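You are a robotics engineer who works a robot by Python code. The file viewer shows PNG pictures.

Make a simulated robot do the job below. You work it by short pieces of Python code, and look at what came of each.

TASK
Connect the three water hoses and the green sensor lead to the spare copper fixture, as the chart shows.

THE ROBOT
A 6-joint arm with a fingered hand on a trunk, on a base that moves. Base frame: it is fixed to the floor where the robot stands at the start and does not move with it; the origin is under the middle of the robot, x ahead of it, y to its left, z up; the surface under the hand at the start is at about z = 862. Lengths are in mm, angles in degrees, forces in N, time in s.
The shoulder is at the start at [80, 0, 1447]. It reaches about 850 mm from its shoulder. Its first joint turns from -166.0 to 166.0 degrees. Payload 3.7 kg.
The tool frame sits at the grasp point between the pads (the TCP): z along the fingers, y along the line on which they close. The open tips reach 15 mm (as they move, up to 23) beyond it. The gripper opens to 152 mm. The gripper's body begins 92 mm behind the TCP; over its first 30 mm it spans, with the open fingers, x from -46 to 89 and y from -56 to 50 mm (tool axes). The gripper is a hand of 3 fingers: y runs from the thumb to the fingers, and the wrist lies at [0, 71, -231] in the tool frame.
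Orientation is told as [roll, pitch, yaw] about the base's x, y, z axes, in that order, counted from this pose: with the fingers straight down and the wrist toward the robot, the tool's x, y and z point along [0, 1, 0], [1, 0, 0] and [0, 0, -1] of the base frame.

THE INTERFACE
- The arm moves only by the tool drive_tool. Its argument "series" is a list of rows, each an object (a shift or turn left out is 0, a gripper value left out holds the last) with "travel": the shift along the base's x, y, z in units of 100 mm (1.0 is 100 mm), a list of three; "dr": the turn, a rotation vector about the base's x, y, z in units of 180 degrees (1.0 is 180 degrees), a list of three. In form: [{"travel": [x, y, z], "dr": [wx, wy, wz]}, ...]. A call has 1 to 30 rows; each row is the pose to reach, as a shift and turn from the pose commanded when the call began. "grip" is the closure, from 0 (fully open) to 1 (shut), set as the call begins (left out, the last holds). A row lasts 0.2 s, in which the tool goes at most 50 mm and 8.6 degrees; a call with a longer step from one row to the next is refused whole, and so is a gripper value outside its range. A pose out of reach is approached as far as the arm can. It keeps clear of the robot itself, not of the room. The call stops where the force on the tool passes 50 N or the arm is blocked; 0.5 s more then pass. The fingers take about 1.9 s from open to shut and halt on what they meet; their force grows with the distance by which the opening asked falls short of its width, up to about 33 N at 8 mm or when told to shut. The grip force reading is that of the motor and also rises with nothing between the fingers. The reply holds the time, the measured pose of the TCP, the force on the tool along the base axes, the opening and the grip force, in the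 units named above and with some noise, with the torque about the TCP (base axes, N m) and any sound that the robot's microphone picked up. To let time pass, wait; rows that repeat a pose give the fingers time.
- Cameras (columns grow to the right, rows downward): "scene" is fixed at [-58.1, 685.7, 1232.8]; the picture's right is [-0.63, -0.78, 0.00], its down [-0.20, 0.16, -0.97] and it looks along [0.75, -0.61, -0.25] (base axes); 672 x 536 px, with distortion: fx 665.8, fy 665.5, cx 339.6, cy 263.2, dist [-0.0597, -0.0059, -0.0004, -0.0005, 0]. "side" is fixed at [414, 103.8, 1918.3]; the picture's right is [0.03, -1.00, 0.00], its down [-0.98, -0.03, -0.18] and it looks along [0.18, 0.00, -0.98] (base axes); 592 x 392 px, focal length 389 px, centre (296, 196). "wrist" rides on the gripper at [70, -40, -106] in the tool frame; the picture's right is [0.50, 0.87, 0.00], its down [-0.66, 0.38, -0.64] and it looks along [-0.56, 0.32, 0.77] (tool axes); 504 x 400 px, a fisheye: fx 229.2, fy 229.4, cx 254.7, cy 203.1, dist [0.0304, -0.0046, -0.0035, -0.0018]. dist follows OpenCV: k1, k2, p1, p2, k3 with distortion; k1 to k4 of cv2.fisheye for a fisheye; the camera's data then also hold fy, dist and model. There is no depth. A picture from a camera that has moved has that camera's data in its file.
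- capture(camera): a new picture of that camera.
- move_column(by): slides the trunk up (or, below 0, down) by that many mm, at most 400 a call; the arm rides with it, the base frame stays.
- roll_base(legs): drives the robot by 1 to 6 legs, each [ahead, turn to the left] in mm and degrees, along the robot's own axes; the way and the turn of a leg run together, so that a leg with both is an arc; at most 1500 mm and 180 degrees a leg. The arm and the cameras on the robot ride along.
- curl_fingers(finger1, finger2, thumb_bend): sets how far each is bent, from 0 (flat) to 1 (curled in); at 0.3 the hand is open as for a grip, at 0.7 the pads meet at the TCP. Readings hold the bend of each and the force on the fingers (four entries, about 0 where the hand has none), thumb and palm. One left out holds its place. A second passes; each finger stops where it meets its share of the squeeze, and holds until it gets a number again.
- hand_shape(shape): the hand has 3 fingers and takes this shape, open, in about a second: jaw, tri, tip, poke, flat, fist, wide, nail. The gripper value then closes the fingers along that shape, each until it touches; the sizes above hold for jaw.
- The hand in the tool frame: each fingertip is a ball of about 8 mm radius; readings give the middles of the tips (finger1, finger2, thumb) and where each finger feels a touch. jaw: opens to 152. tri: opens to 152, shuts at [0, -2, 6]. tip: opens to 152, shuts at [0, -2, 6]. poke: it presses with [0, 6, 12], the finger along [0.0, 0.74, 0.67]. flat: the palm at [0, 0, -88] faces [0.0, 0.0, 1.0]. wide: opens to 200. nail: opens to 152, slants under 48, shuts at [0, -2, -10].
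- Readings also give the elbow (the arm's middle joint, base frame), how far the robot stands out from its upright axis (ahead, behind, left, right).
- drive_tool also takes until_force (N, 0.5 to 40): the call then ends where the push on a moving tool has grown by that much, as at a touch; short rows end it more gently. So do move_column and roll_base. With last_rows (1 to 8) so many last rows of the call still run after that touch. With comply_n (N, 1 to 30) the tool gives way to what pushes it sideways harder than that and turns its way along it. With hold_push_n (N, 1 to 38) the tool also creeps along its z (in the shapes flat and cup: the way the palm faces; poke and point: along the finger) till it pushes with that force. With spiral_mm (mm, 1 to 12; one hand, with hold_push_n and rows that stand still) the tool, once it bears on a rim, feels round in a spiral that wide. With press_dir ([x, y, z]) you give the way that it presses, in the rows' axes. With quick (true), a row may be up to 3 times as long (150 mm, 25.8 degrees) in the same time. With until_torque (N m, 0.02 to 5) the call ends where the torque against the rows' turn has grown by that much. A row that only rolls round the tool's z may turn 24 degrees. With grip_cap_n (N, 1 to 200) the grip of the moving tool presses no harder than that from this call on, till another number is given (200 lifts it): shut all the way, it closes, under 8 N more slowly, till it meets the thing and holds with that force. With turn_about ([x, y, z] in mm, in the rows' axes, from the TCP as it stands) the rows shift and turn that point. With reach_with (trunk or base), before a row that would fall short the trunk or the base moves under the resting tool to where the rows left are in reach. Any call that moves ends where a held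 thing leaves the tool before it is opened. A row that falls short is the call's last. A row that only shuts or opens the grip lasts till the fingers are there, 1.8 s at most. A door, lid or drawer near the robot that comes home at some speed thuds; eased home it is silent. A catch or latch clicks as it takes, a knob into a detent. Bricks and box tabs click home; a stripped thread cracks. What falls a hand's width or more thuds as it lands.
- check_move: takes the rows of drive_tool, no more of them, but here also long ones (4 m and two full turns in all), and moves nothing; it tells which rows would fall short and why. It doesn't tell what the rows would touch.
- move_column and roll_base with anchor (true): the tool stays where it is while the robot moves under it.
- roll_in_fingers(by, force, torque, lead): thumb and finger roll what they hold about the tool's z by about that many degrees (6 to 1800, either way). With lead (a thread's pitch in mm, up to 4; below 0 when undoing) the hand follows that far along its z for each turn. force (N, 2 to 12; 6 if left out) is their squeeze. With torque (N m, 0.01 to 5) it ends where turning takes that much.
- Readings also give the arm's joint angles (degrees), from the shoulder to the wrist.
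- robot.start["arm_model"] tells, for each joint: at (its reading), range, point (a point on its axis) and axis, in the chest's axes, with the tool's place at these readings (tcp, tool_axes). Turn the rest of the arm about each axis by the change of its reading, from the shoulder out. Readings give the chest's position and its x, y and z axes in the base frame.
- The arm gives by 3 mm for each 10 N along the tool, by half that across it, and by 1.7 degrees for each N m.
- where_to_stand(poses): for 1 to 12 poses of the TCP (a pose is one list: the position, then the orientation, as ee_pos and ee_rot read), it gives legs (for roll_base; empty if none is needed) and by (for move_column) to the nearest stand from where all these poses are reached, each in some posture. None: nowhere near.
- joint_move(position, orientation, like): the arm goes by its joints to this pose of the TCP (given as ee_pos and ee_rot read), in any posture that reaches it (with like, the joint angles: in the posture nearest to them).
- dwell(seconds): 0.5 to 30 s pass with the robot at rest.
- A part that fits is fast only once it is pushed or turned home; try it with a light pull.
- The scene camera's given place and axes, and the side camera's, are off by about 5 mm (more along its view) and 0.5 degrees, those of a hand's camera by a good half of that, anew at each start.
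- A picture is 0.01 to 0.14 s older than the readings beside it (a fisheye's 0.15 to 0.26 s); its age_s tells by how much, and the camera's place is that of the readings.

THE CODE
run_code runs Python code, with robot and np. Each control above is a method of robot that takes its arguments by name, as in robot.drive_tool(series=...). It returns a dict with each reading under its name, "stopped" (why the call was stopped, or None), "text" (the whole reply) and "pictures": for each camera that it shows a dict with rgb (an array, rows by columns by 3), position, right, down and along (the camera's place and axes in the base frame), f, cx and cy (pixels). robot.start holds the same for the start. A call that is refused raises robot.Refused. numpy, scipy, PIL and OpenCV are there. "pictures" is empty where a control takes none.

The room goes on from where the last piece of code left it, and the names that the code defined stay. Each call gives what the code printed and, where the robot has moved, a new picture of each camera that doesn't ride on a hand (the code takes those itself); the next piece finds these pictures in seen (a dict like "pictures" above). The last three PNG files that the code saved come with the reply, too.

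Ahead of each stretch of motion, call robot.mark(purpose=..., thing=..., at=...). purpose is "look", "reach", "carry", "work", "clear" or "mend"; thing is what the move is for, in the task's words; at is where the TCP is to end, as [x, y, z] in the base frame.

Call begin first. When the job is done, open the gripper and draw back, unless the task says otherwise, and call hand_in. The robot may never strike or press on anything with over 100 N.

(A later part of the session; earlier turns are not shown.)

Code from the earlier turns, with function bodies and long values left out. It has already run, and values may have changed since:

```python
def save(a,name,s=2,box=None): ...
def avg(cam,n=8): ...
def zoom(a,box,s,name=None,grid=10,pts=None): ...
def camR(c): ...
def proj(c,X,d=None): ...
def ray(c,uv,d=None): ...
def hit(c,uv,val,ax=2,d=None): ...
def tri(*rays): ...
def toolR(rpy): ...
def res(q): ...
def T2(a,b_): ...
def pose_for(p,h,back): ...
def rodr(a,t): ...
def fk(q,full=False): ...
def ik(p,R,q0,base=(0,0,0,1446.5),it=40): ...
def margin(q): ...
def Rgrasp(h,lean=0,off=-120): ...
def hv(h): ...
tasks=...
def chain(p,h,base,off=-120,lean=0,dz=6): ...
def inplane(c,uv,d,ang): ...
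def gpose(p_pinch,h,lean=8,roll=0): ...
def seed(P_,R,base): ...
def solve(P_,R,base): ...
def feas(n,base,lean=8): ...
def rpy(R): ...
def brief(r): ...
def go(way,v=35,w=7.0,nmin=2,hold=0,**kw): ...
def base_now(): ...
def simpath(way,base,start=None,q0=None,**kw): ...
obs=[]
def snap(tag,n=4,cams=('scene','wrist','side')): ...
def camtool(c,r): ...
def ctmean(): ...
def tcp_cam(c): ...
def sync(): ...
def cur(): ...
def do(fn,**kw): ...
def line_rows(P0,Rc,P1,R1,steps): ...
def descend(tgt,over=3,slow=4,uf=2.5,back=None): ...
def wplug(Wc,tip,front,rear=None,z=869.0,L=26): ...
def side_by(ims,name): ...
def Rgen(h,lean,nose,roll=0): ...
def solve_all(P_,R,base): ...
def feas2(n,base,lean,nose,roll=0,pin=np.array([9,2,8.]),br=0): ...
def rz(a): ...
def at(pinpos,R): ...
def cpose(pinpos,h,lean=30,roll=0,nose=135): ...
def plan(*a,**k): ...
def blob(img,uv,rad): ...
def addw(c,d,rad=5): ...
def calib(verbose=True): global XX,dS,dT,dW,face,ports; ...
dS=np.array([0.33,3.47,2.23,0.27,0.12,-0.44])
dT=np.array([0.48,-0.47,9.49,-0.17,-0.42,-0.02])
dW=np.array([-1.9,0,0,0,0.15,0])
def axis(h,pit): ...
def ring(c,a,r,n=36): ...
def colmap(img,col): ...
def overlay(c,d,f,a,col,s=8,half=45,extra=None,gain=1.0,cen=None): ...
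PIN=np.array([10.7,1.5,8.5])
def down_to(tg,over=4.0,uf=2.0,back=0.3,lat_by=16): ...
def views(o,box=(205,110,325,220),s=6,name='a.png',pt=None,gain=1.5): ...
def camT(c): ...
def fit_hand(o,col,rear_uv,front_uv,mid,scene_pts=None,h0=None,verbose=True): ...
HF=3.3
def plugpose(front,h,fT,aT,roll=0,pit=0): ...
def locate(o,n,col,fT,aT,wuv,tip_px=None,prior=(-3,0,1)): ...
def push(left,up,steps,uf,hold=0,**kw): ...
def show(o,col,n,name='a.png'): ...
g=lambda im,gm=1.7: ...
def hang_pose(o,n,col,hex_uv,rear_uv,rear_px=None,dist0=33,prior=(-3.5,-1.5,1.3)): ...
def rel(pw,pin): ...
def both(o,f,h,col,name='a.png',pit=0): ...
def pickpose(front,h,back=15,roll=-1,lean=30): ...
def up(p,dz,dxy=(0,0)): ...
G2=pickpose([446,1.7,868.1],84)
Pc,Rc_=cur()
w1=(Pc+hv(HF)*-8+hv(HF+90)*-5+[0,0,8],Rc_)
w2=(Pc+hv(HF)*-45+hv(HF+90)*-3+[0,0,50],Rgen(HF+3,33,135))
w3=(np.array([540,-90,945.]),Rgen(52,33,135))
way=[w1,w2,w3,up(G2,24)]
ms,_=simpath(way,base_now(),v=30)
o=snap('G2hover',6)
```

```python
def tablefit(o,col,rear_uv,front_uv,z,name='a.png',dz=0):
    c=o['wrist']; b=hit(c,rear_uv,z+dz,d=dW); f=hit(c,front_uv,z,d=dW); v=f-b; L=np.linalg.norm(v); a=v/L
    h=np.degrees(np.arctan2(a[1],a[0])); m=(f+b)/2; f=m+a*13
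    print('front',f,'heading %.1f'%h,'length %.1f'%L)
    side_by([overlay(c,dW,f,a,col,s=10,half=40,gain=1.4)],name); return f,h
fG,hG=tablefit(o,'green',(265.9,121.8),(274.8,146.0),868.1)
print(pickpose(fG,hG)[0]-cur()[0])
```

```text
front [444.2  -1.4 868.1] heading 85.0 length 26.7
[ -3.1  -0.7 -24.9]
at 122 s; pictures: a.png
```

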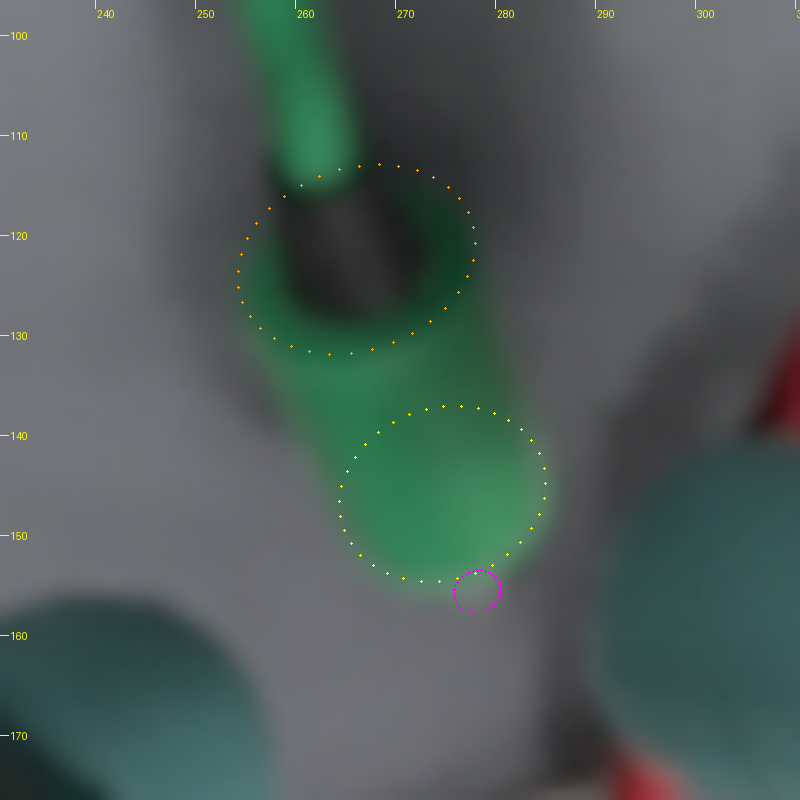

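```python
tg=pickpose(fG,hG)
robot.mark(purpose='reach',thing='green sensor lead, second plug',at=tg[0].tolist())
r=down_to(tg)
o=snap('G2down',4)
side_by([overlay(o['wrist'],dW,fG,hv(hG),'green',s=8,half=50,gain=1.4,cen=(268,172)),overlay(o['scene'],dS,fG,hv(hG),'green',s=12,half=33,gain=1.4)],'a.png')
print(rel(fG-15*hv(hG),PIN),cur()[0]-tg[0])
```

```text
stopped: None | time=124.7 ee_pos=[452.0, -11.3, 883.5] ee_rot=[-22.1, -19.9, 132.8] contact_force=[0.3, -1.6, 0.7] moment=[-0.01, 0.03, 0.02] bend=[0.59, 0.0, 0.69] finger forces=[1.5, 0.0, 0.0, 0.0, 0.0, 0.1] fingertips=[[24.8, 15.4, 6.0], [-99.6, 57.3, -13.8], [-0.7, -9.8, 5.8]] joint angles=[-91.7, -19.2, 0.0, 108.9, -25.0, -77.2, -65.3] robot x, y, heading=[221.7, -175.1, -38.8] chest position=[220.3, -172.7, 1476.3]
  >> touch: [[27.3, 10.9, 16.1], -, -]
  >> joints allow a turn about the tool's z of: [270.0, -60.0]
  >> a touch in row 8; it went on from row 15
  tcp [450.2 -16.1 883. ] [-23.  -20.  134.3]
[ 1.2  0.2 -4.1] [-1.2 -0.3  4.1]
at 125 s; pictures: scene, side, a.png
```

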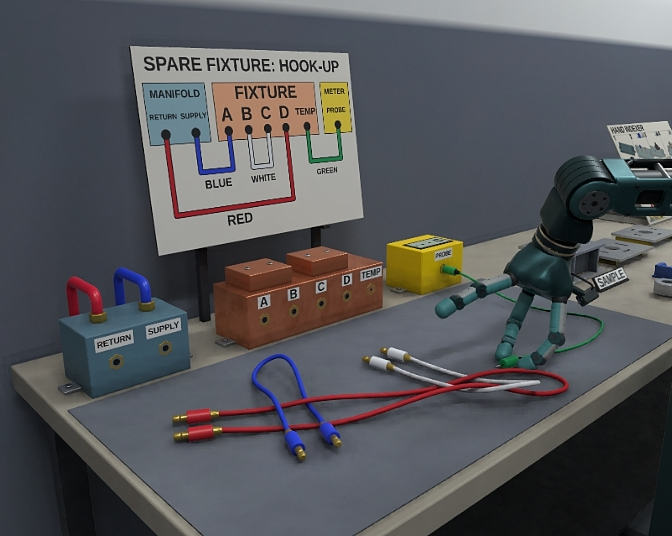

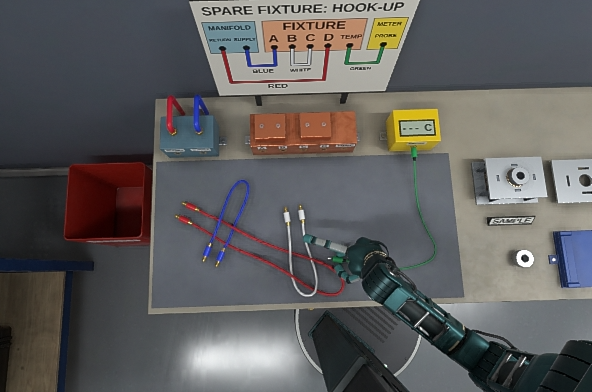

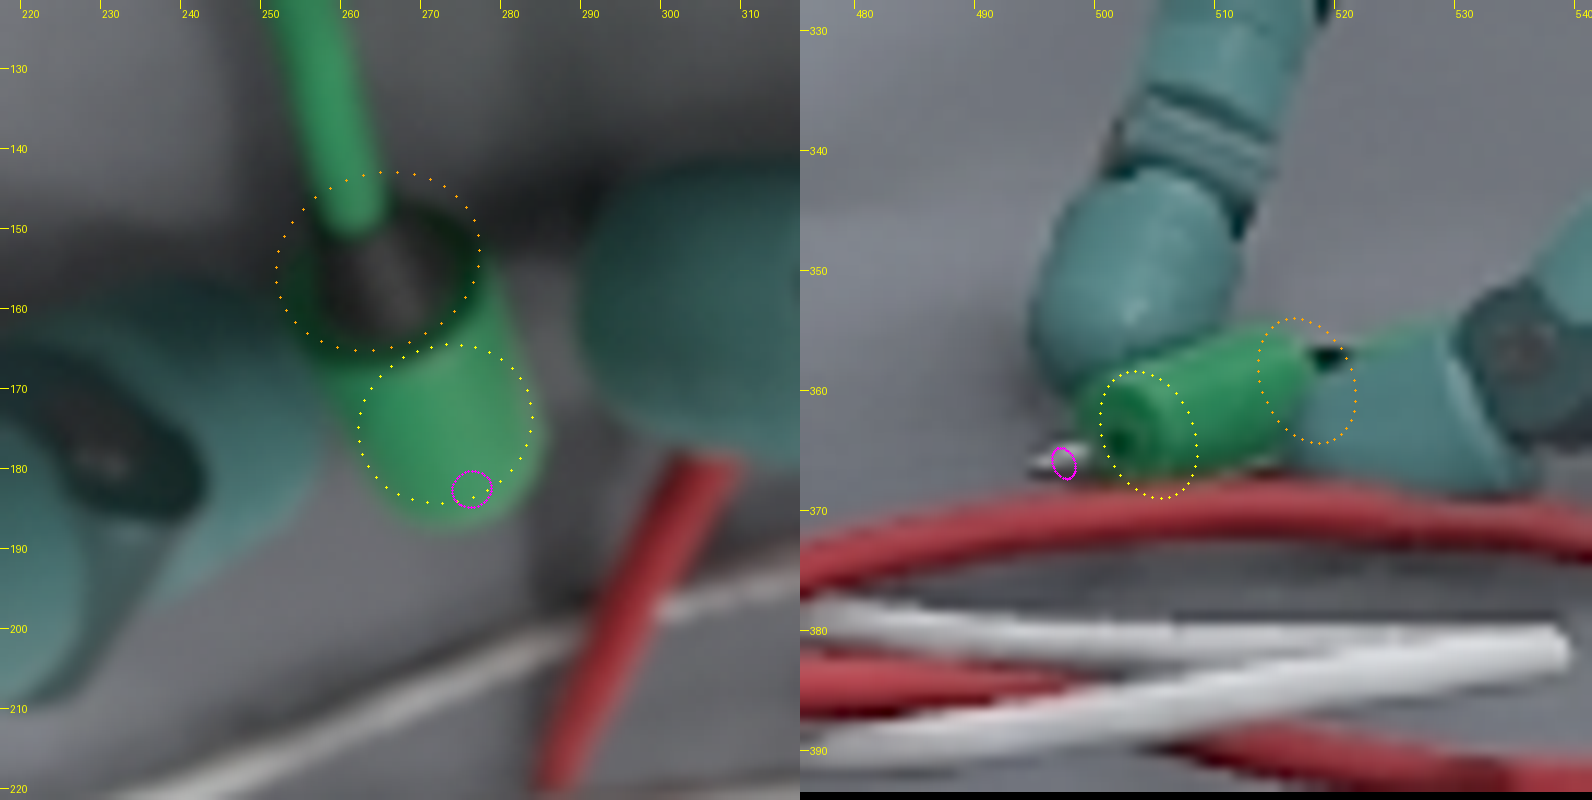

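```python
for ob in obs[:-8]:
    r_o=ob['r']; 
    if 'wrist' in ob:
        P_,R_=tcp_cam(ob['wrist'])
        print(ob['tag'],round(r_o['time']),P_.round(1),rpy(R_).round(0),r_o['bend'],r_o['finger forces'][0],r_o['finger forces'][4],r_o['fingertips'][0],r_o['fingertips'][2],r_o.get('touch'))
```

```text
wait 4 [548.8 -50.1 927.2] [ 18. -13. -36.] [0.61, 0.01, 0.6] 0.1 0.1 [21.5, 13.8, 6.3] [0.1, -25.9, 6.1] None
wait2 16 [546.3 -52.2 925.5] [ 18. -13. -36.] [0.61, 0.01, 0.6] 0.0 0.0 [21.5, 13.8, 6.3] [0.1, -25.9, 6.1] None
hovG1 17 [483.  -30.4 909.2] [  7.   3. -35.] [0.61, 0.01, 0.6] 0.0 0.0 [21.5, 13.8, 6.3] [0.1, -25.9, 6.1] None
atG1 20 [483.6 -33.3 877.8] [  7.   3. -34.] [0.61, 0.0, 0.6] 2.0 0.1 [21.7, 12.5, 5.7] [0.1, -25.9, 6.1] [[17.8, 15.9, 16.5], None, None]
gripG1 21 [483.4 -31.3 878.9] [  7.   3. -34.] [0.62, 0.0, 0.66] 9.2 1.7 [18.4, 10.9, 8.8] [-0.4, -8.8, 2.1] [[15.0, 13.5, 16.8], None, [3.5, -4.0, 5.2]]
liftG1 23 [481.2 -31.9 882.6] [  7.   3. -34.] [0.61, 0.0, 0.7] 5.2 5.2 [20.4, 12.5, 10.5] [0.8, -2.7, 5.6] [[15.4, 8.9, 11.2], None, [4.0, 0.2, 8.8]]
reopen 25 [481.2 -34.  881.6] [  7.   3. -34.] [0.6, 0.0, 0.64] 3.0 0.0 [22.4, 12.8, 10.9] [-0.2, -22.0, 7.6] [[19.2, 17.1, 20.0], None, None]
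realign 27 [488.9 -31.7 882.9] [  7.   3. -18.] [0.6, 0.0, 0.6] 0.0 0.0 [23.4, 13.3, 6.0] [0.6, -27.7, 6.6] None
pre 27 [486.2 -32.4 879.3] [  7.   3. -19.] [0.6, 0.0, 0.6] 0.0 0.0 [23.4, 13.3, 6.0] [0.6, -27.7, 6.6] None
grip2 29 [485.3 -32.6 881. ] [  7.   3. -18.] [0.66, 0.0, 0.68] 12.0 10.6 [12.5, 8.3, 8.2] [0.7, -14.4, 7.5] [[10.8, 3.2, 10.1], None, [1.9, -8.8, 8.7]]
lift2 30 [490.8 -36.1 895.2] [  7.   3. -25.] [0.68, 0.0, 0.68] 0.0 0.0 [10.1, 5.8, 5.4] [0.0, -12.0, 5.9] None
reopen2 31 [491.1 -36.2 895.4] [  7.   3. -25.] [0.61, 0.0, 0.61] 0.0 0.0 [21.7, 12.3, 5.5] [0.2, -25.3, 6.0] None
pre3 35 [485.  -32.3 878.9] [  7.   3. -21.] [0.61, 0.0, 0.61] 0.0 0.1 [22.0, 12.8, 6.1] [0.1, -26.1, 5.8] None
grip3 37 [483.2 -34.7 879.1] [  7.   3. -21.] [0.66, 0.0, 0.65] 3.6 2.5 [13.7, 8.3, 6.6] [-0.1, -15.2, 5.9] [[11.0, 5.2, 10.6], None, [3.0, -9.7, 6.7]]
lift3 38 [486.4 -34.1 887.8] [  7.   3. -21.] [0.66, 0.0, 0.66] 1.4 1.4 [12.2, 7.7, 6.7] [0.2, -16.6, 5.5] [[10.0, 1.7, 7.5], None, [2.7, -11.9, 8.5]]
lift3b 40 [486.4 -34.1 887.8] [  7.   3. -21.] [0.64, 0.0, 0.68] 1.3 1.2 [16.3, 9.7, 4.9] [0.3, -13.0, 5.7] [[11.9, 4.6, 6.7], None, [3.8, -7.2, 7.8]]
lift3c 42 [486.4 -34.1 887.8] [  7.   3. -21.] [0.64, 0.0, 0.68] 1.3 1.1 [16.3, 9.7, 4.9] [0.3, -13.0, 5.7] [[12.1, 5.5, 6.4], None, [4.6, -7.2, 7.1]]
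firm 43 [486.4 -34.1 887.9] [  7.   3. -21.] [0.64, 0.0, 0.69] 0.0 0.0 [16.8, 10.0, 6.9] [-0.3, -11.6, 6.3] None
firm2 44 [486.4 -34.1 887.9] [  7.   3. -21.] [0.67, 0.0, 0.67] 0.0 0.1 [12.5, 7.4, 6.0] [0.6, -14.7, 6.3] None
open4 45 [486.4 -34.1 887.9] [  7.   3. -21.] [0.6, 0.0, 0.66] 0.0 0.1 [23.9, 14.0, 6.6] [0.0, -15.9, 6.4] None
pre4 48 [484.5 -34.6 878. ] [  7.   2. -20.] [0.6, 0.0, 0.66] 0.0 0.5 [23.9, 14.0, 6.6] [0.0, -15.9, 6.4] [None, None, [-5.2, -18.0, 16.3]]
grip4 50 [483.6 -35.1 879.2] [  7.   2. -20.] [0.69, 0.0, 0.66] 6.7 8.2 [9.4, 5.2, 5.8] [-0.9, -19.2, 6.5] [[8.3, 0.0, 9.2], None, [0.7, -12.5, 9.5]]
grip4b 50 [483.5 -34.9 879.2] [  7.   2. -20.] [0.65, 0.0, 0.69] 4.4 4.9 [16.2, 9.4, 6.6] [0.3, -5.2, 2.3] [[13.9, 6.4, 6.5], None, [4.2, -2.7, 9.1]]
lift4 52 [484.3 -34.6 889.1] [  7.   2. -26.] [0.65, 0.0, 0.69] 4.5 4.6 [16.2, 9.4, 6.6] [0.3, -5.2, 2.3] [[13.8, 7.0, 6.7], None, [4.1, -2.8, 9.1]]
setG1 55 [566.9 -91.3 878.4] [  7.   2. -89.] [0.65, 0.0, 0.69] 5.5 8.0 [16.2, 9.4, 6.6] [-0.2, -4.8, 1.7] [[13.6, 6.4, 6.9], None, [4.0, -2.6, 8.2]]
relG1 56 [566.3 -90.  879.5] [  7.   2. -89.] [0.56, 0.0, 0.67] 0.1 5.1 [30.1, 16.6, 5.7] [0.3, -15.0, 7.2] [None, None, [-5.1, -16.2, 16.3]]
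hovG1c 62 [ 580.6 -105.1  906.6] [-23. -21.  97.] [0.56, 0.0, 0.65] 0.1 0.0 [30.1, 16.6, 5.7] [-0.1, -16.2, 6.3] None
pre5 66 [585.9 -97.6 881.2] [-22. -23.  96.] [0.58, 0.0, 0.67] 0.1 2.3 [27.4, 16.4, 7.4] [0.1, -11.8, 5.2] [None, None, [4.9, -12.5, 14.7]]
pre5b 68 [584.6 -96.8 881.5] [-24. -20.  97.] [0.61, 0.0, 0.7] 1.0 0.6 [21.9, 13.1, 5.9] [0.8, -5.6, 5.1] [[18.5, 7.6, 10.3], None, [6.6, -1.5, 7.5]]
grip5 70 [583.7 -96.3 882.4] [-24. -21.  97.] [0.62, 0.0, 0.7] 8.5 4.2 [18.7, 10.7, 7.7] [0.0, -7.4, 5.9] [[17.4, 5.5, 13.0], None, [4.6, -4.0, 8.1]]
lift5 72 [584.5 -94.4 896.8] [-24. -21.  97.] [0.62, 0.0, 0.7] 3.9 3.5 [19.0, 11.6, 9.3] [-0.4, -6.2, 6.1] [[15.8, 5.4, 8.8], None, [4.7, -3.3, 7.8]]
prePROBE 74 [ 706.9 -225.   911.2] [-24. -21.  58.] [0.62, 0.0, 0.7] 3.8 3.4 [19.0, 11.6, 9.3] [-0.4, -6.2, 6.1] [[14.1, 6.2, 8.3], None, [5.3, -3.2, 8.0]]
insPROBE 77 [ 727.1 -223.4  913.8] [-24. -21.  58.] [0.62, 0.0, 0.7] 3.3 3.2 [19.0, 11.6, 9.3] [-0.7, -5.7, 5.2] [[14.5, 6.0, 10.3], None, [4.9, -3.2, 8.2]]
insPROBE2 79 [ 730.7 -221.9  914.5] [-24. -21.  58.] [0.64, 0.0, 0.7] 1.8 2.1 [16.7, 8.6, 8.2] [-0.1, -5.1, 4.4] [[14.8, 4.0, 12.1], None, [4.6, -6.5, 14.6]]
openPROBE 80 [ 732.3 -222.2  913.4] [-24. -21.  58.] [0.57, 0.0, 0.65] 0.0 0.0 [28.5, 14.7, 6.1] [-0.5, -18.2, 5.8] None
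behind 82 [ 705.7 -226.   900.8] [-24. -21.  58.] [0.57, 0.0, 0.65] 0.0 0.1 [28.5, 14.7, 6.1] [-0.5, -18.2, 5.8] None
behind2 84 [ 705.8 -225.7  900.6] [-24. -21.  58.] [0.71, 0.0, 0.69] 3.4 1.1 [7.1, 4.0, 3.9] [0.2, -9.4, 6.0] [[1.2, 1.4, 3.9], None, [0.5, -3.5, 2.0]]
straight 85 [ 707.3 -217.8  900.9] [-24. -21.  58.] [0.69, 0.0, 0.69] 0.4 0.0 [8.8, 4.6, 6.9] [-0.1, -11.6, 6.7] [[0.4, 5.8, 7.3], None, None]
pushed 88 [ 719.5 -216.1  901.2] [-24. -21.  58.] [0.69, 0.0, 0.69] 1.3 1.2 [8.7, 5.2, 6.6] [-0.1, -9.3, 6.4] [[4.0, 3.7, 2.7], None, [-0.1, -5.8, -1.8]]
hang2 90 [ 719.8 -214.8  899.4] [-24. -21.  58.] [0.56, 0.0, 0.64] 0.0 0.0 [28.1, 16.7, 7.5] [0.0, -20.4, 6.2] None
equ 91 [ 725.1 -223.1  901.8] [-24. -21.  58.] [0.56, 0.0, 0.64] 0.0 0.1 [29.8, 16.9, 7.2] [0.0, -20.4, 6.2] None
equ2 93 [ 724.7 -222.9  901.8] [-24. -21.  58.] [0.64, 0.0, 0.7] 7.7 7.7 [17.5, 10.0, 6.6] [0.7, -6.7, 6.2] [[14.1, 5.9, 5.3], None, [4.6, -3.7, 4.9]]
equ3 94 [ 725.4 -223.6  902.6] [-24. -21.  58.] [0.62, 0.0, 0.7] 5.1 5.3 [18.5, 9.8, 11.4] [0.5, -8.2, 5.6] [[12.6, 6.8, 8.4], None, [3.5, -3.9, 5.4]]
push3 95 [ 726.2 -223.2  908.6] [-23. -21.  58.] [0.61, 0.0, 0.7] 5.3 4.9 [18.3, 10.6, 13.6] [0.3, -7.1, 4.7] [[14.1, 6.6, 10.6], None, [3.9, -1.4, 5.0]]
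push4 97 [ 729.  -222.   907.2] [-23. -21.  58.] [0.61, 0.0, 0.7] 5.1 5.3 [18.1, 10.5, 11.8] [0.3, -7.1, 4.7] [[14.3, 7.3, 10.1], None, [4.1, -2.6, 4.6]]
push5 98 [ 735.6 -223.7  908.1] [-23. -21.  58.] [0.61, 0.0, 0.7] 4.8 4.4 [16.6, 9.4, 11.3] [0.3, -7.1, 4.7] [[12.9, 8.4, 8.1], None, [4.0, -1.9, 5.1]]
resume 98 [ 735.6 -223.7  908.1] [-23. -21.  58.] [0.61, 0.0, 0.7] 4.8 4.4 [16.6, 9.4, 11.3] [0.3, -7.1, 4.7] [[12.9, 8.4, 8.1], None, [4.0, -1.9, 5.1]]
behind 104 [ 709.2 -220.2  908.2] [-53. -12. 114.] [0.58, 0.0, 0.64] 0.0 0.0 [26.3, 15.1, 7.2] [-0.2, -19.2, 5.7] None
at 125 s; pictures: none, as the robot has not moved
```

```python
r=do('curl_fingers',finger1=0.655)
o=snap('G2grip',4)
views(o,name='a.png')
```

```text
stopped: None | time=125.9 ee_pos=[452.2, -14.4, 883.2] ee_rot=[-22.1, -19.9, 132.7] contact_force=[-2.2, -0.3, 4.1] mean force=[-0.78, -0.66, 3.03] moment=[0.03, 0.09, 0.03] bend=[0.63, 0.0, 0.69] finger forces=[6.1, 0.0, 0.0, 0.0, 1.9, 0.0] fingertips=[[18.0, 10.0, 9.0], [-99.6, 57.3, -13.8], [-0.7, -9.8, 5.8]] joint angles=[-91.6, -19.2, 0.0, 109.2, -24.7, -77.4, -65.6] robot x, y, heading=[221.7, -175.1, -38.8] chest position=[219.7, -173.1, 1476.3]
  >> touch: [[18.2, 5.0, 16.2], -, [5.0, -5.6, 9.1]]
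  tcp [449.  -16.1 882.7] [-22.9 -20.1 134.3]
at 126 s; pictures: scene, side, a.png
```

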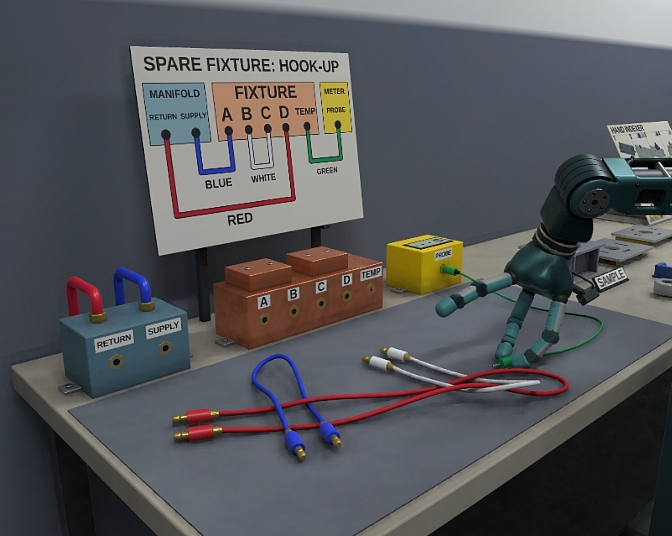

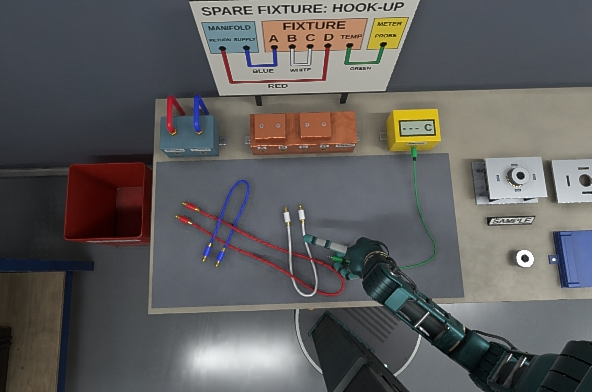

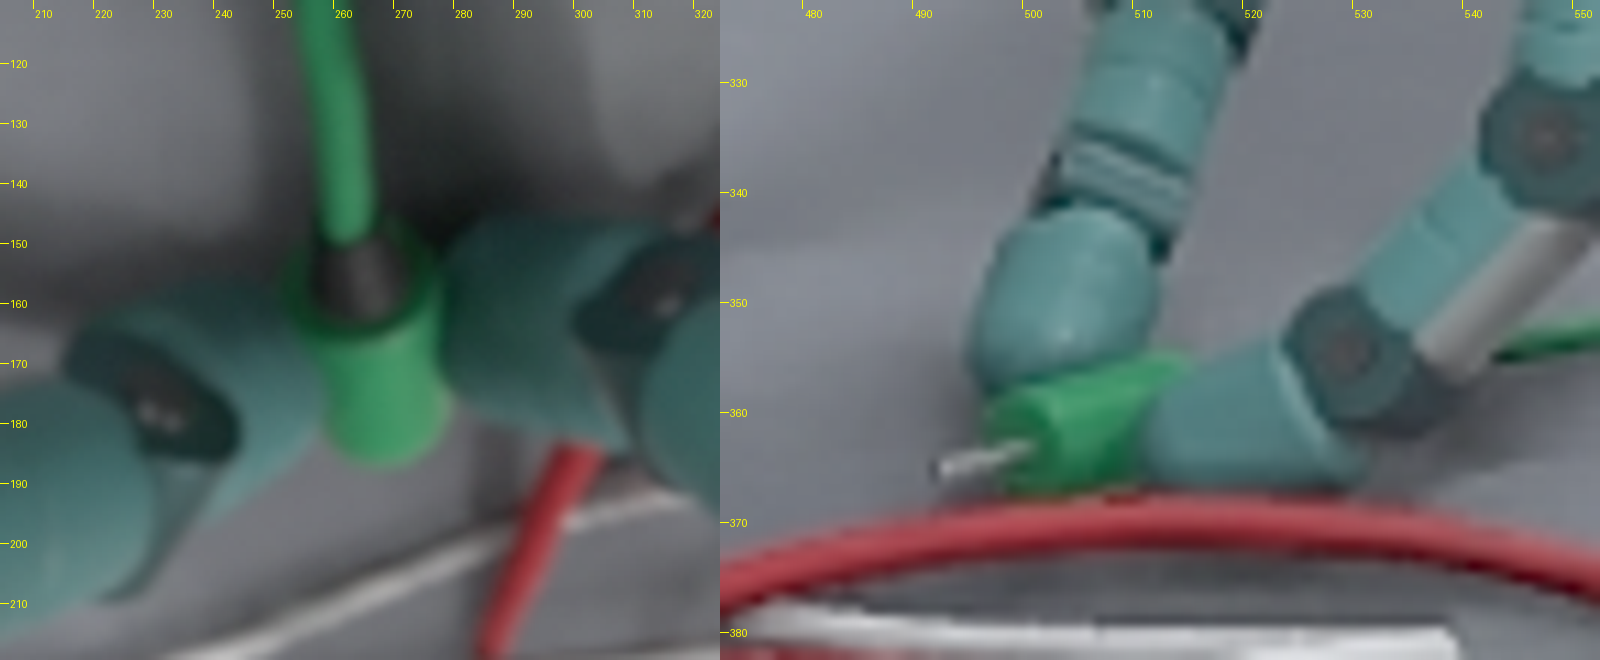

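```python
r=do('curl_fingers',thumb_bend=0.70)
def lift(zs=(1,2.5,5,8,11),dxy=(0,0)):
    return do('drive_tool',series=[{'travel':[dxy[0]*z/zs[-1]/100,dxy[1]*z/zs[-1]/100,z/100]} for z in zs])
if r['finger forces'][4]>2.8:
    robot.mark(purpose='carry',thing='green sensor lead, second plug to TEMP',at=[725,-30,910])
    r=lift()
o=snap('G2lift',4)
views(o,name='a.png')
```

```text
stopped: None | time=127.5 ee_pos=[451.8, -12.7, 883.2] ee_rot=[-22.0, -19.9, 132.8] contact_force=[-1.4, -0.2, 3.3] mean force=[-0.34, -0.91, 4.55] moment=[0.0, 0.04, 0.02] bend=[0.63, 0.0, 0.67] finger forces=[3.1, 0.0, 0.0, 0.0, 0.6, 0.0] fingertips=[[18.0, 10.0, 9.0], [-99.6, 57.3, -13.8], [0.3, -10.8, 3.6]] joint angles=[-91.6, -19.2, 0.0, 109.2, -24.8, -77.4, -65.5] robot x, y, heading=[221.7, -175.1, -38.8] chest position=[219.7, -172.6, 1476.2]
  >> touch: [[18.5, 5.9, 16.0], -, [5.1, -6.7, 7.2]]
  tcp [450.5 -15.5 883.2] [-22.8 -20.  134.3]
at 128 s; pictures: scene, side, a.png
```

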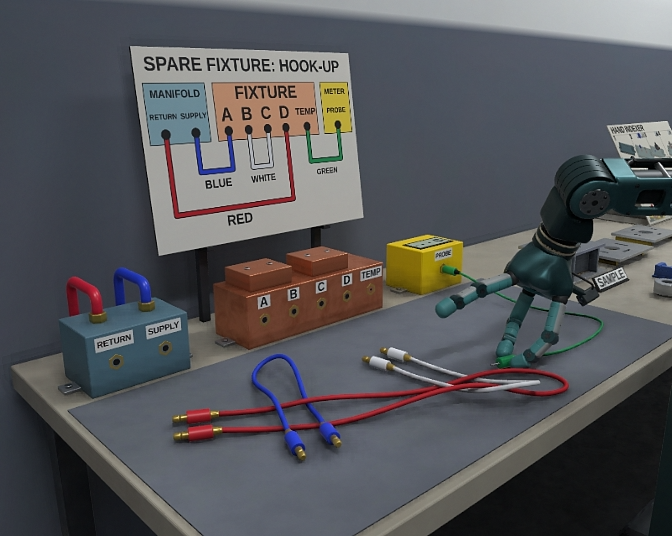

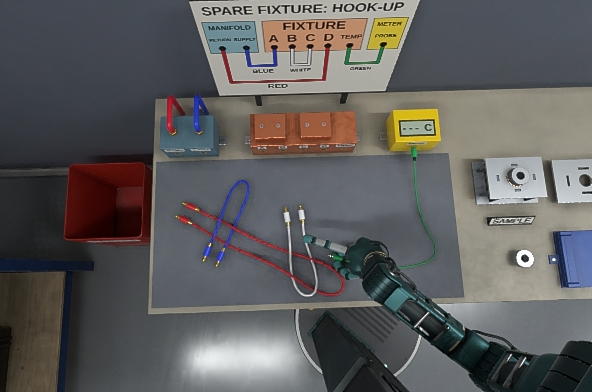

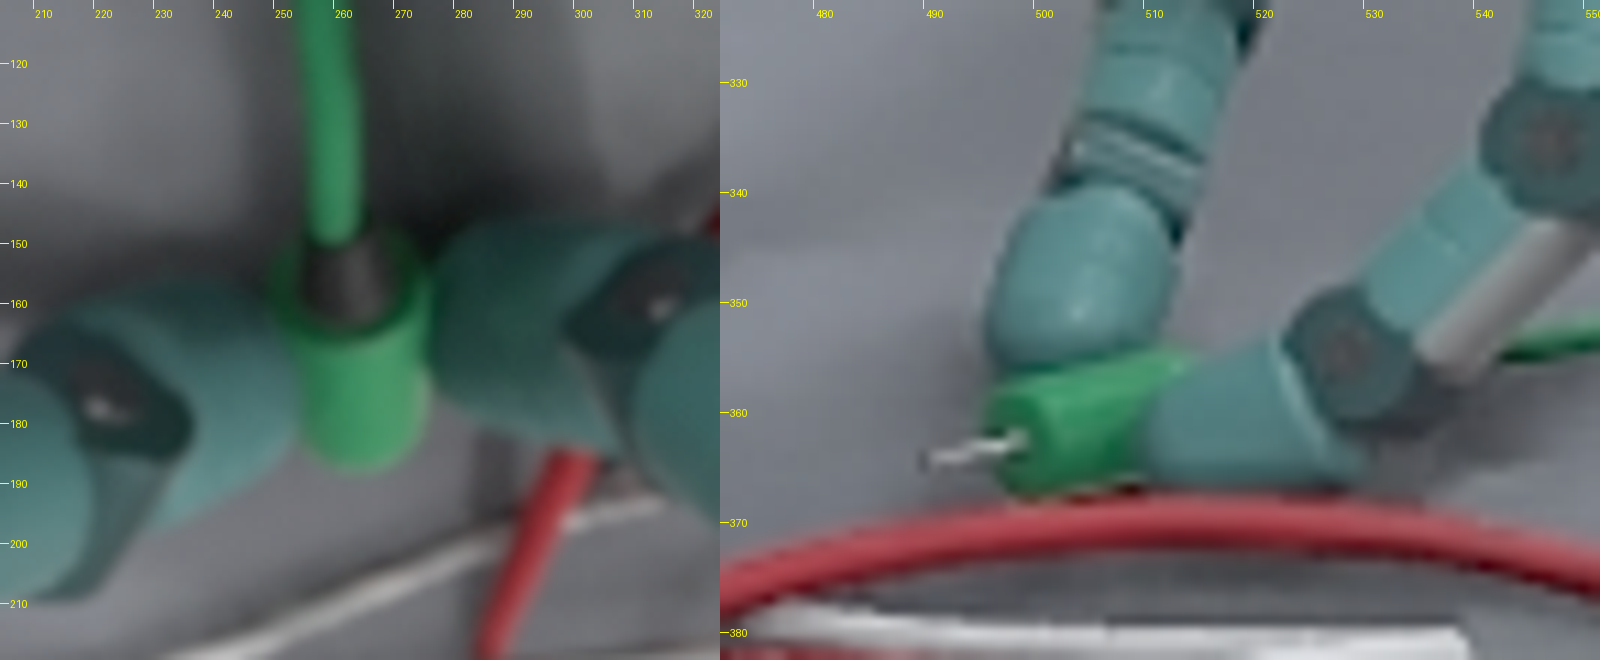

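```python
r=do('drive_tool',series=[{'travel':[0,0,z/100]} for z in (0.8,1.6,1.6,1.6)])
o=snap('G2unload',4)
views(o,name='a.png')
```

```text
stopped: None | time=129.0 ee_pos=[452.1, -12.7, 885.5] ee_rot=[-22.2, -19.6, 132.8] contact_force=[0.7, -2.1, 4.4] mean force=[0.23, -0.55, 1.22] moment=[-0.04, 0.01, 0.02] bend=[0.63, 0.0, 0.7] finger forces=[2.4, 0.1, 0.0, 0.1, 4.2, 0.1] fingertips=[[15.7, 9.3, 10.4], [-99.6, 57.3, -13.8], [0.2, -10.4, 7.9]] joint angles=[-91.8, -19.3, 0.0, 109.8, -25.0, -77.9, -65.5] robot x, y, heading=[221.7, -175.1, -38.8] chest position=[220.2, -173.1, 1476.4]
  >> touch: [[13.5, 3.7, 11.7], -, [4.4, -5.5, 9.8]]
  >> joints allow a turn about the tool's z of: [270.0, -60.0]
  tcp [451.1 -16.3 886.2] [-22.9 -19.9 134.2]
at 129 s; pictures: scene, side, a.png
```

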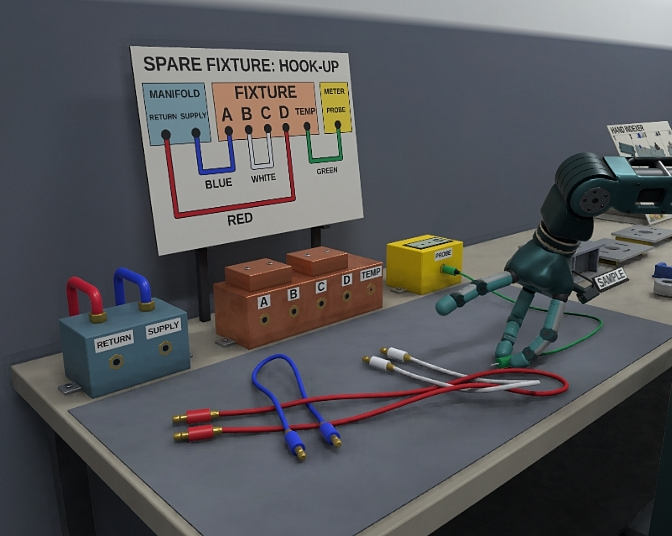

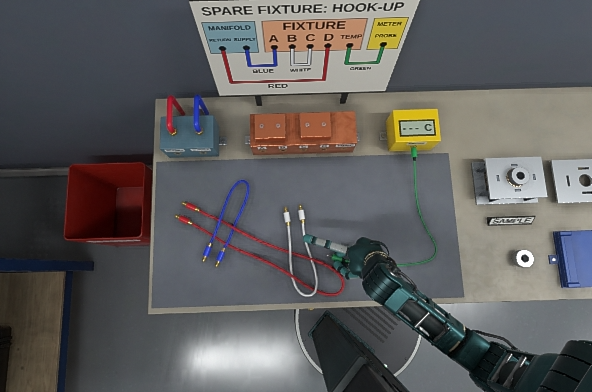

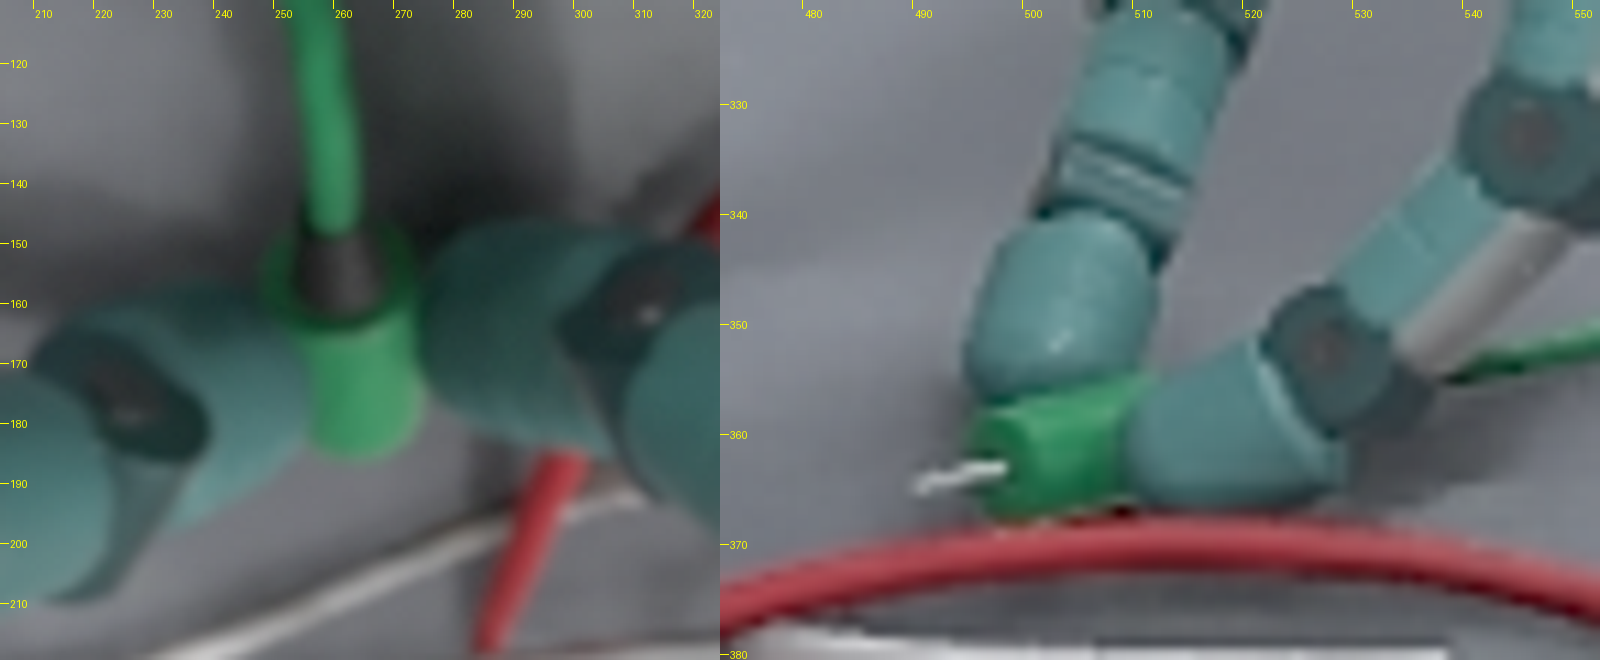

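```python
robot.mark(purpose='carry',thing='green sensor lead, second plug to TEMP',at=[725,-30,910])
r=lift((1,2.5,5,8,11))
o=snap('G2lift',4)
views(o,name='a.png')
```

```text
stopped: stopped in row 5: the held thing left the tool; the commanded pose is now the measured one | time=130.8 ee_pos=[453.2, -13.6, 895.9] ee_rot=[-22.1, -20.3, 132.7] contact_force=[0.2, -0.1, -0.2] moment=[-0.01, 0.01, -0.01] bend=[0.66, 0.0, 0.7] finger forces=[0.0, 0.1, 0.0, 0.1, 0.1, 0.1] fingertips=[[11.9, 5.6, 8.6], [-99.6, 57.3, -13.8], [-0.4, -8.9, 6.4]] joint angles=[-91.2, -19.5, 0.0, 112.1, -24.2, -79.5, -66.9] robot x, y, heading=[221.7, -175.1, -38.8] chest position=[220.3, -172.6, 1476.3]
  >> joints allow a turn about the tool's z of: [90.0, -60.0]
  >> stopped in row 5: the held thing left the tool; the commanded pose is now the measured one
  tcp [451.1 -16.8 896.8] [-22.8 -20.5 134.2]
at 131 s; pictures: scene, side, a.png
```

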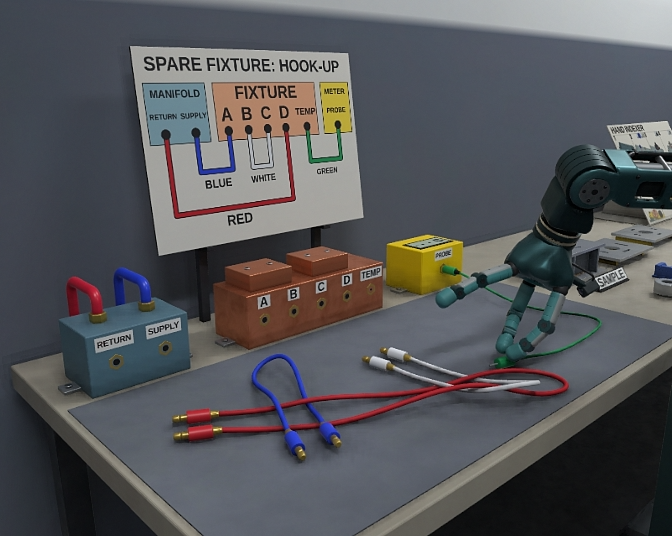

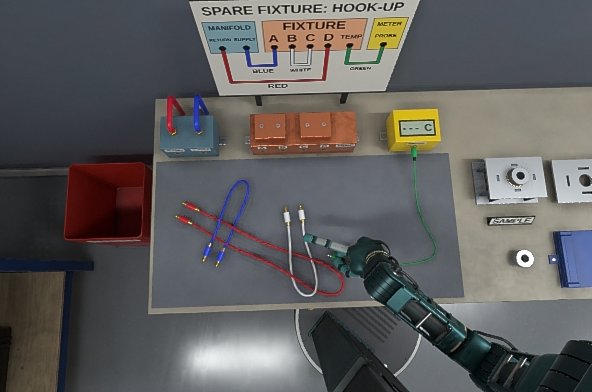

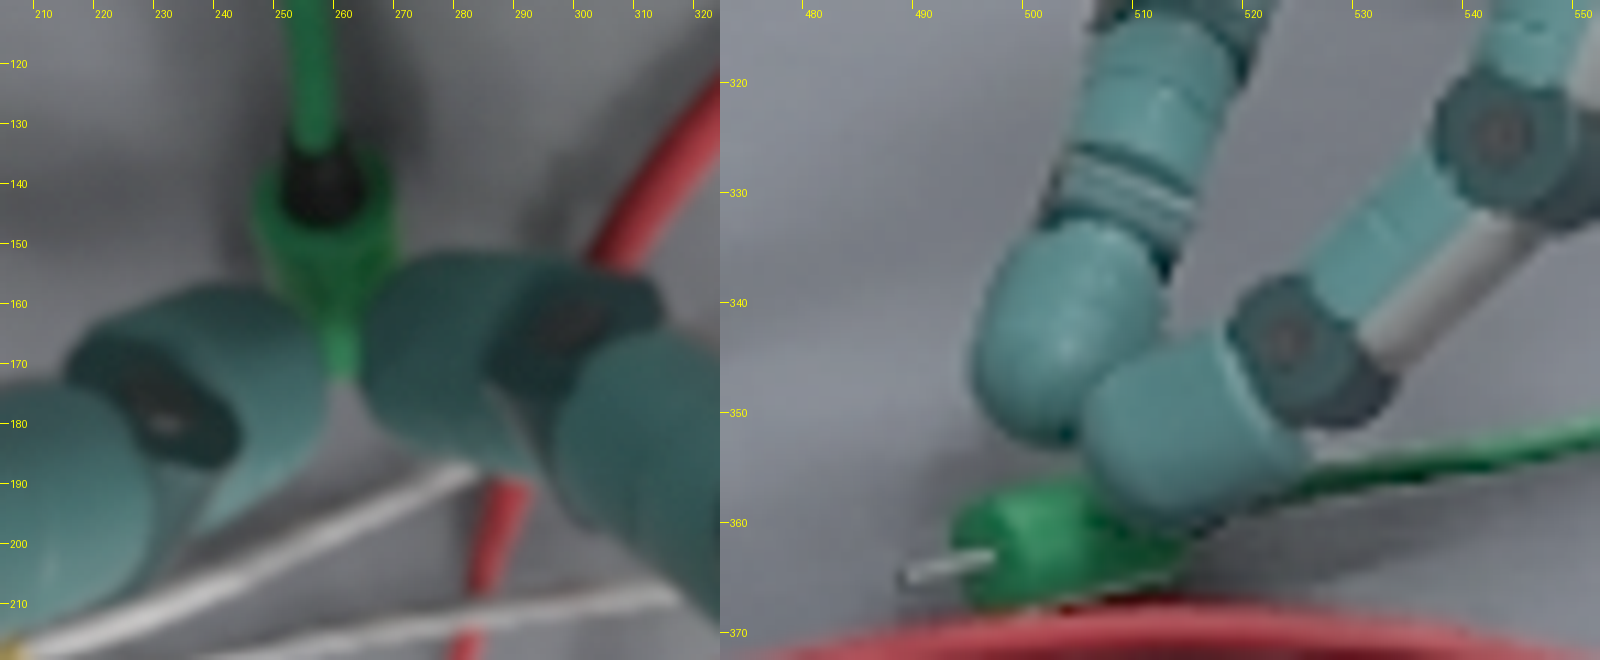

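```python
robot.mark(purpose='mend',thing='green sensor lead, second plug',at=[455,-14,881])
r=do('curl_fingers',finger1=0.605,thumb_bend=0.695)
o=snap('G2re',6)
views(o,box=(215,110,315,200),s=8,name='a.png')
```

```text
stopped: None | time=131.8 ee_pos=[453.2, -13.7, 895.9] ee_rot=[-22.1, -20.3, 132.7] contact_force=[0.1, -0.8, 0.3] mean force=[0.1, 0.11, -0.19] moment=[-0.03, 0.03, -0.01] bend=[0.6, 0.0, 0.69] finger forces=[0.1, 0.1, 0.0, 0.1, 0.0, 0.0] fingertips=[[23.0, 14.8, 5.4], [-99.6, 57.3, -13.8], [-0.7, -10.0, 5.3]] joint angles=[-91.2, -19.5, 0.0, 112.1, -24.2, -79.5, -66.9] robot x, y, heading=[221.7, -175.1, -38.8] chest position=[220.3, -172.7, 1476.3]
  tcp [451.1 -16.9 896.8] [-22.8 -20.5 134.2]
at 132 s; pictures: scene, side, a.png
```

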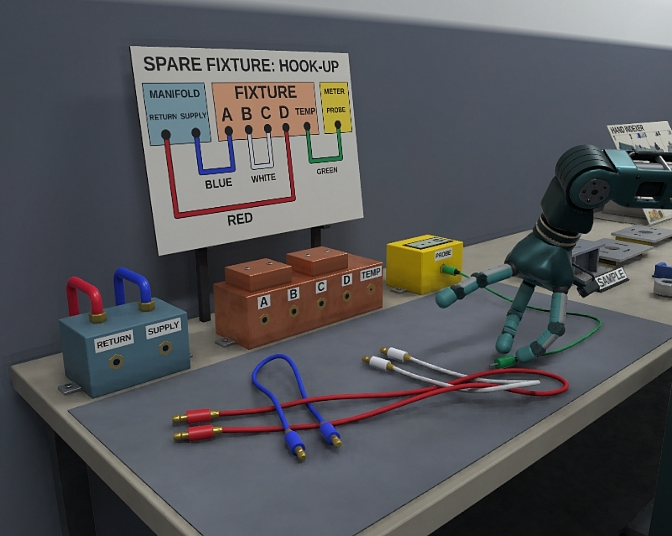

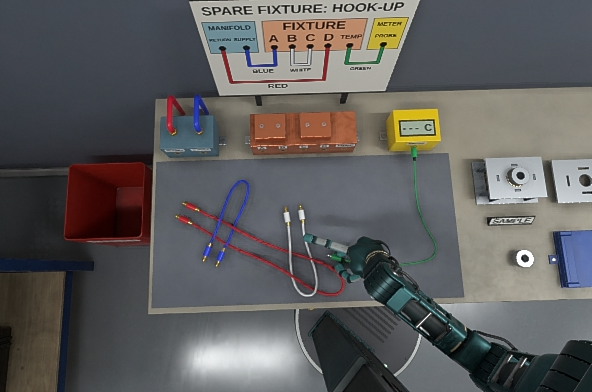

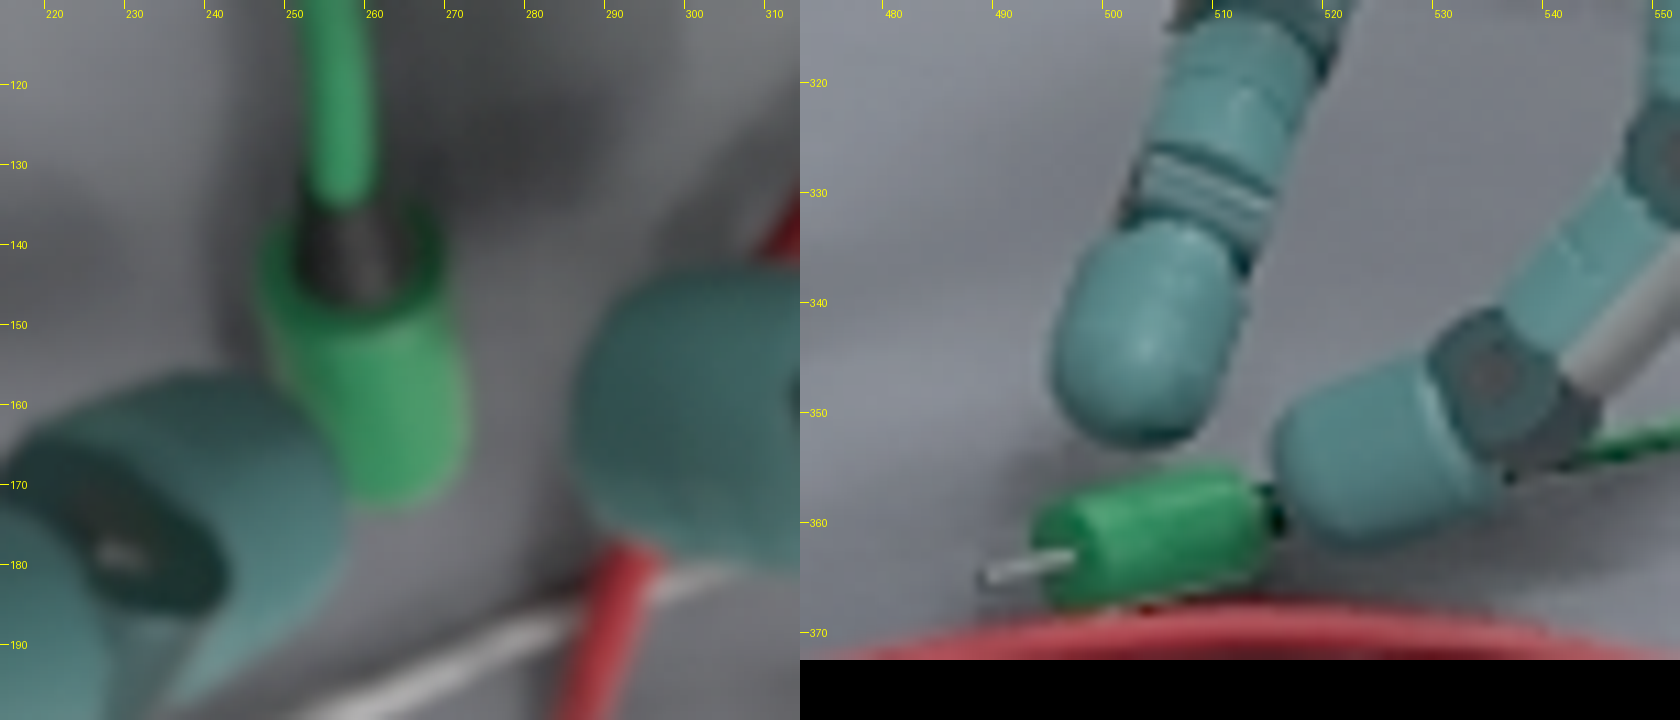

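```python
fG,hG=tablefit(o,'green',(258.5,142.0),(262.8,163.8),870.0,name='b.png')
tg=pickpose(fG,hG+2,back=15.5,roll=1.0)
print(tg[0]-cur()[0])
robot.mark(purpose='reach',thing='green sensor lead, second plug',at=tg[0].tolist())
r=down_to(tg,lat_by=9,back=0.0)
o=snap('G2down2',4)
side_by([overlay(o['wrist'],dW,fG,hv(hG),'green',s=8,half=50,gain=1.4,cen=(268,172)),overlay(o['scene'],dS,fG,hv(hG),'green',s=12,half=33,gain=1.4)],'a.png')
print(cur()[0]-tg[0])
```

```text
front [451.3   1.2 870. ] heading 77.8 length 26.3
[  6.4   2.7 -16.3]
stopped: None | time=134.5 ee_pos=[458.1, -12.2, 882.0] ee_rot=[-20.7, -21.0, 127.3] contact_force=[-0.2, 0.1, 2.2] moment=[0.0, -0.03, 0.01] bend=[0.6, 0.0, 0.7] finger forces=[0.0, 0.0, 0.0, 0.0, 2.0, 0.0] fingertips=[[23.0, 14.8, 5.4], [-99.6, 57.3, -13.8], [0.0, -8.3, 7.7]] joint angles=[-90.9, -17.5, 0.0, 108.1, -24.0, -80.5, -62.2] robot x, y, heading=[221.7, -175.1, -38.8] chest position=[220.3, -173.0, 1476.3]
  >> touch: [-, -, [5.2, -11.0, 17.7]]
  >> joints allow a turn about the tool's z of: [260.0, -70.0]
  >> a touch in row 7; it went on from row 13
  tcp [457.  -14.7 882.9] [-21.5 -21.3 128.7]
[-0.5 -0.5  2.5]
at 135 s; pictures: scene, side, b.png, a.png
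```

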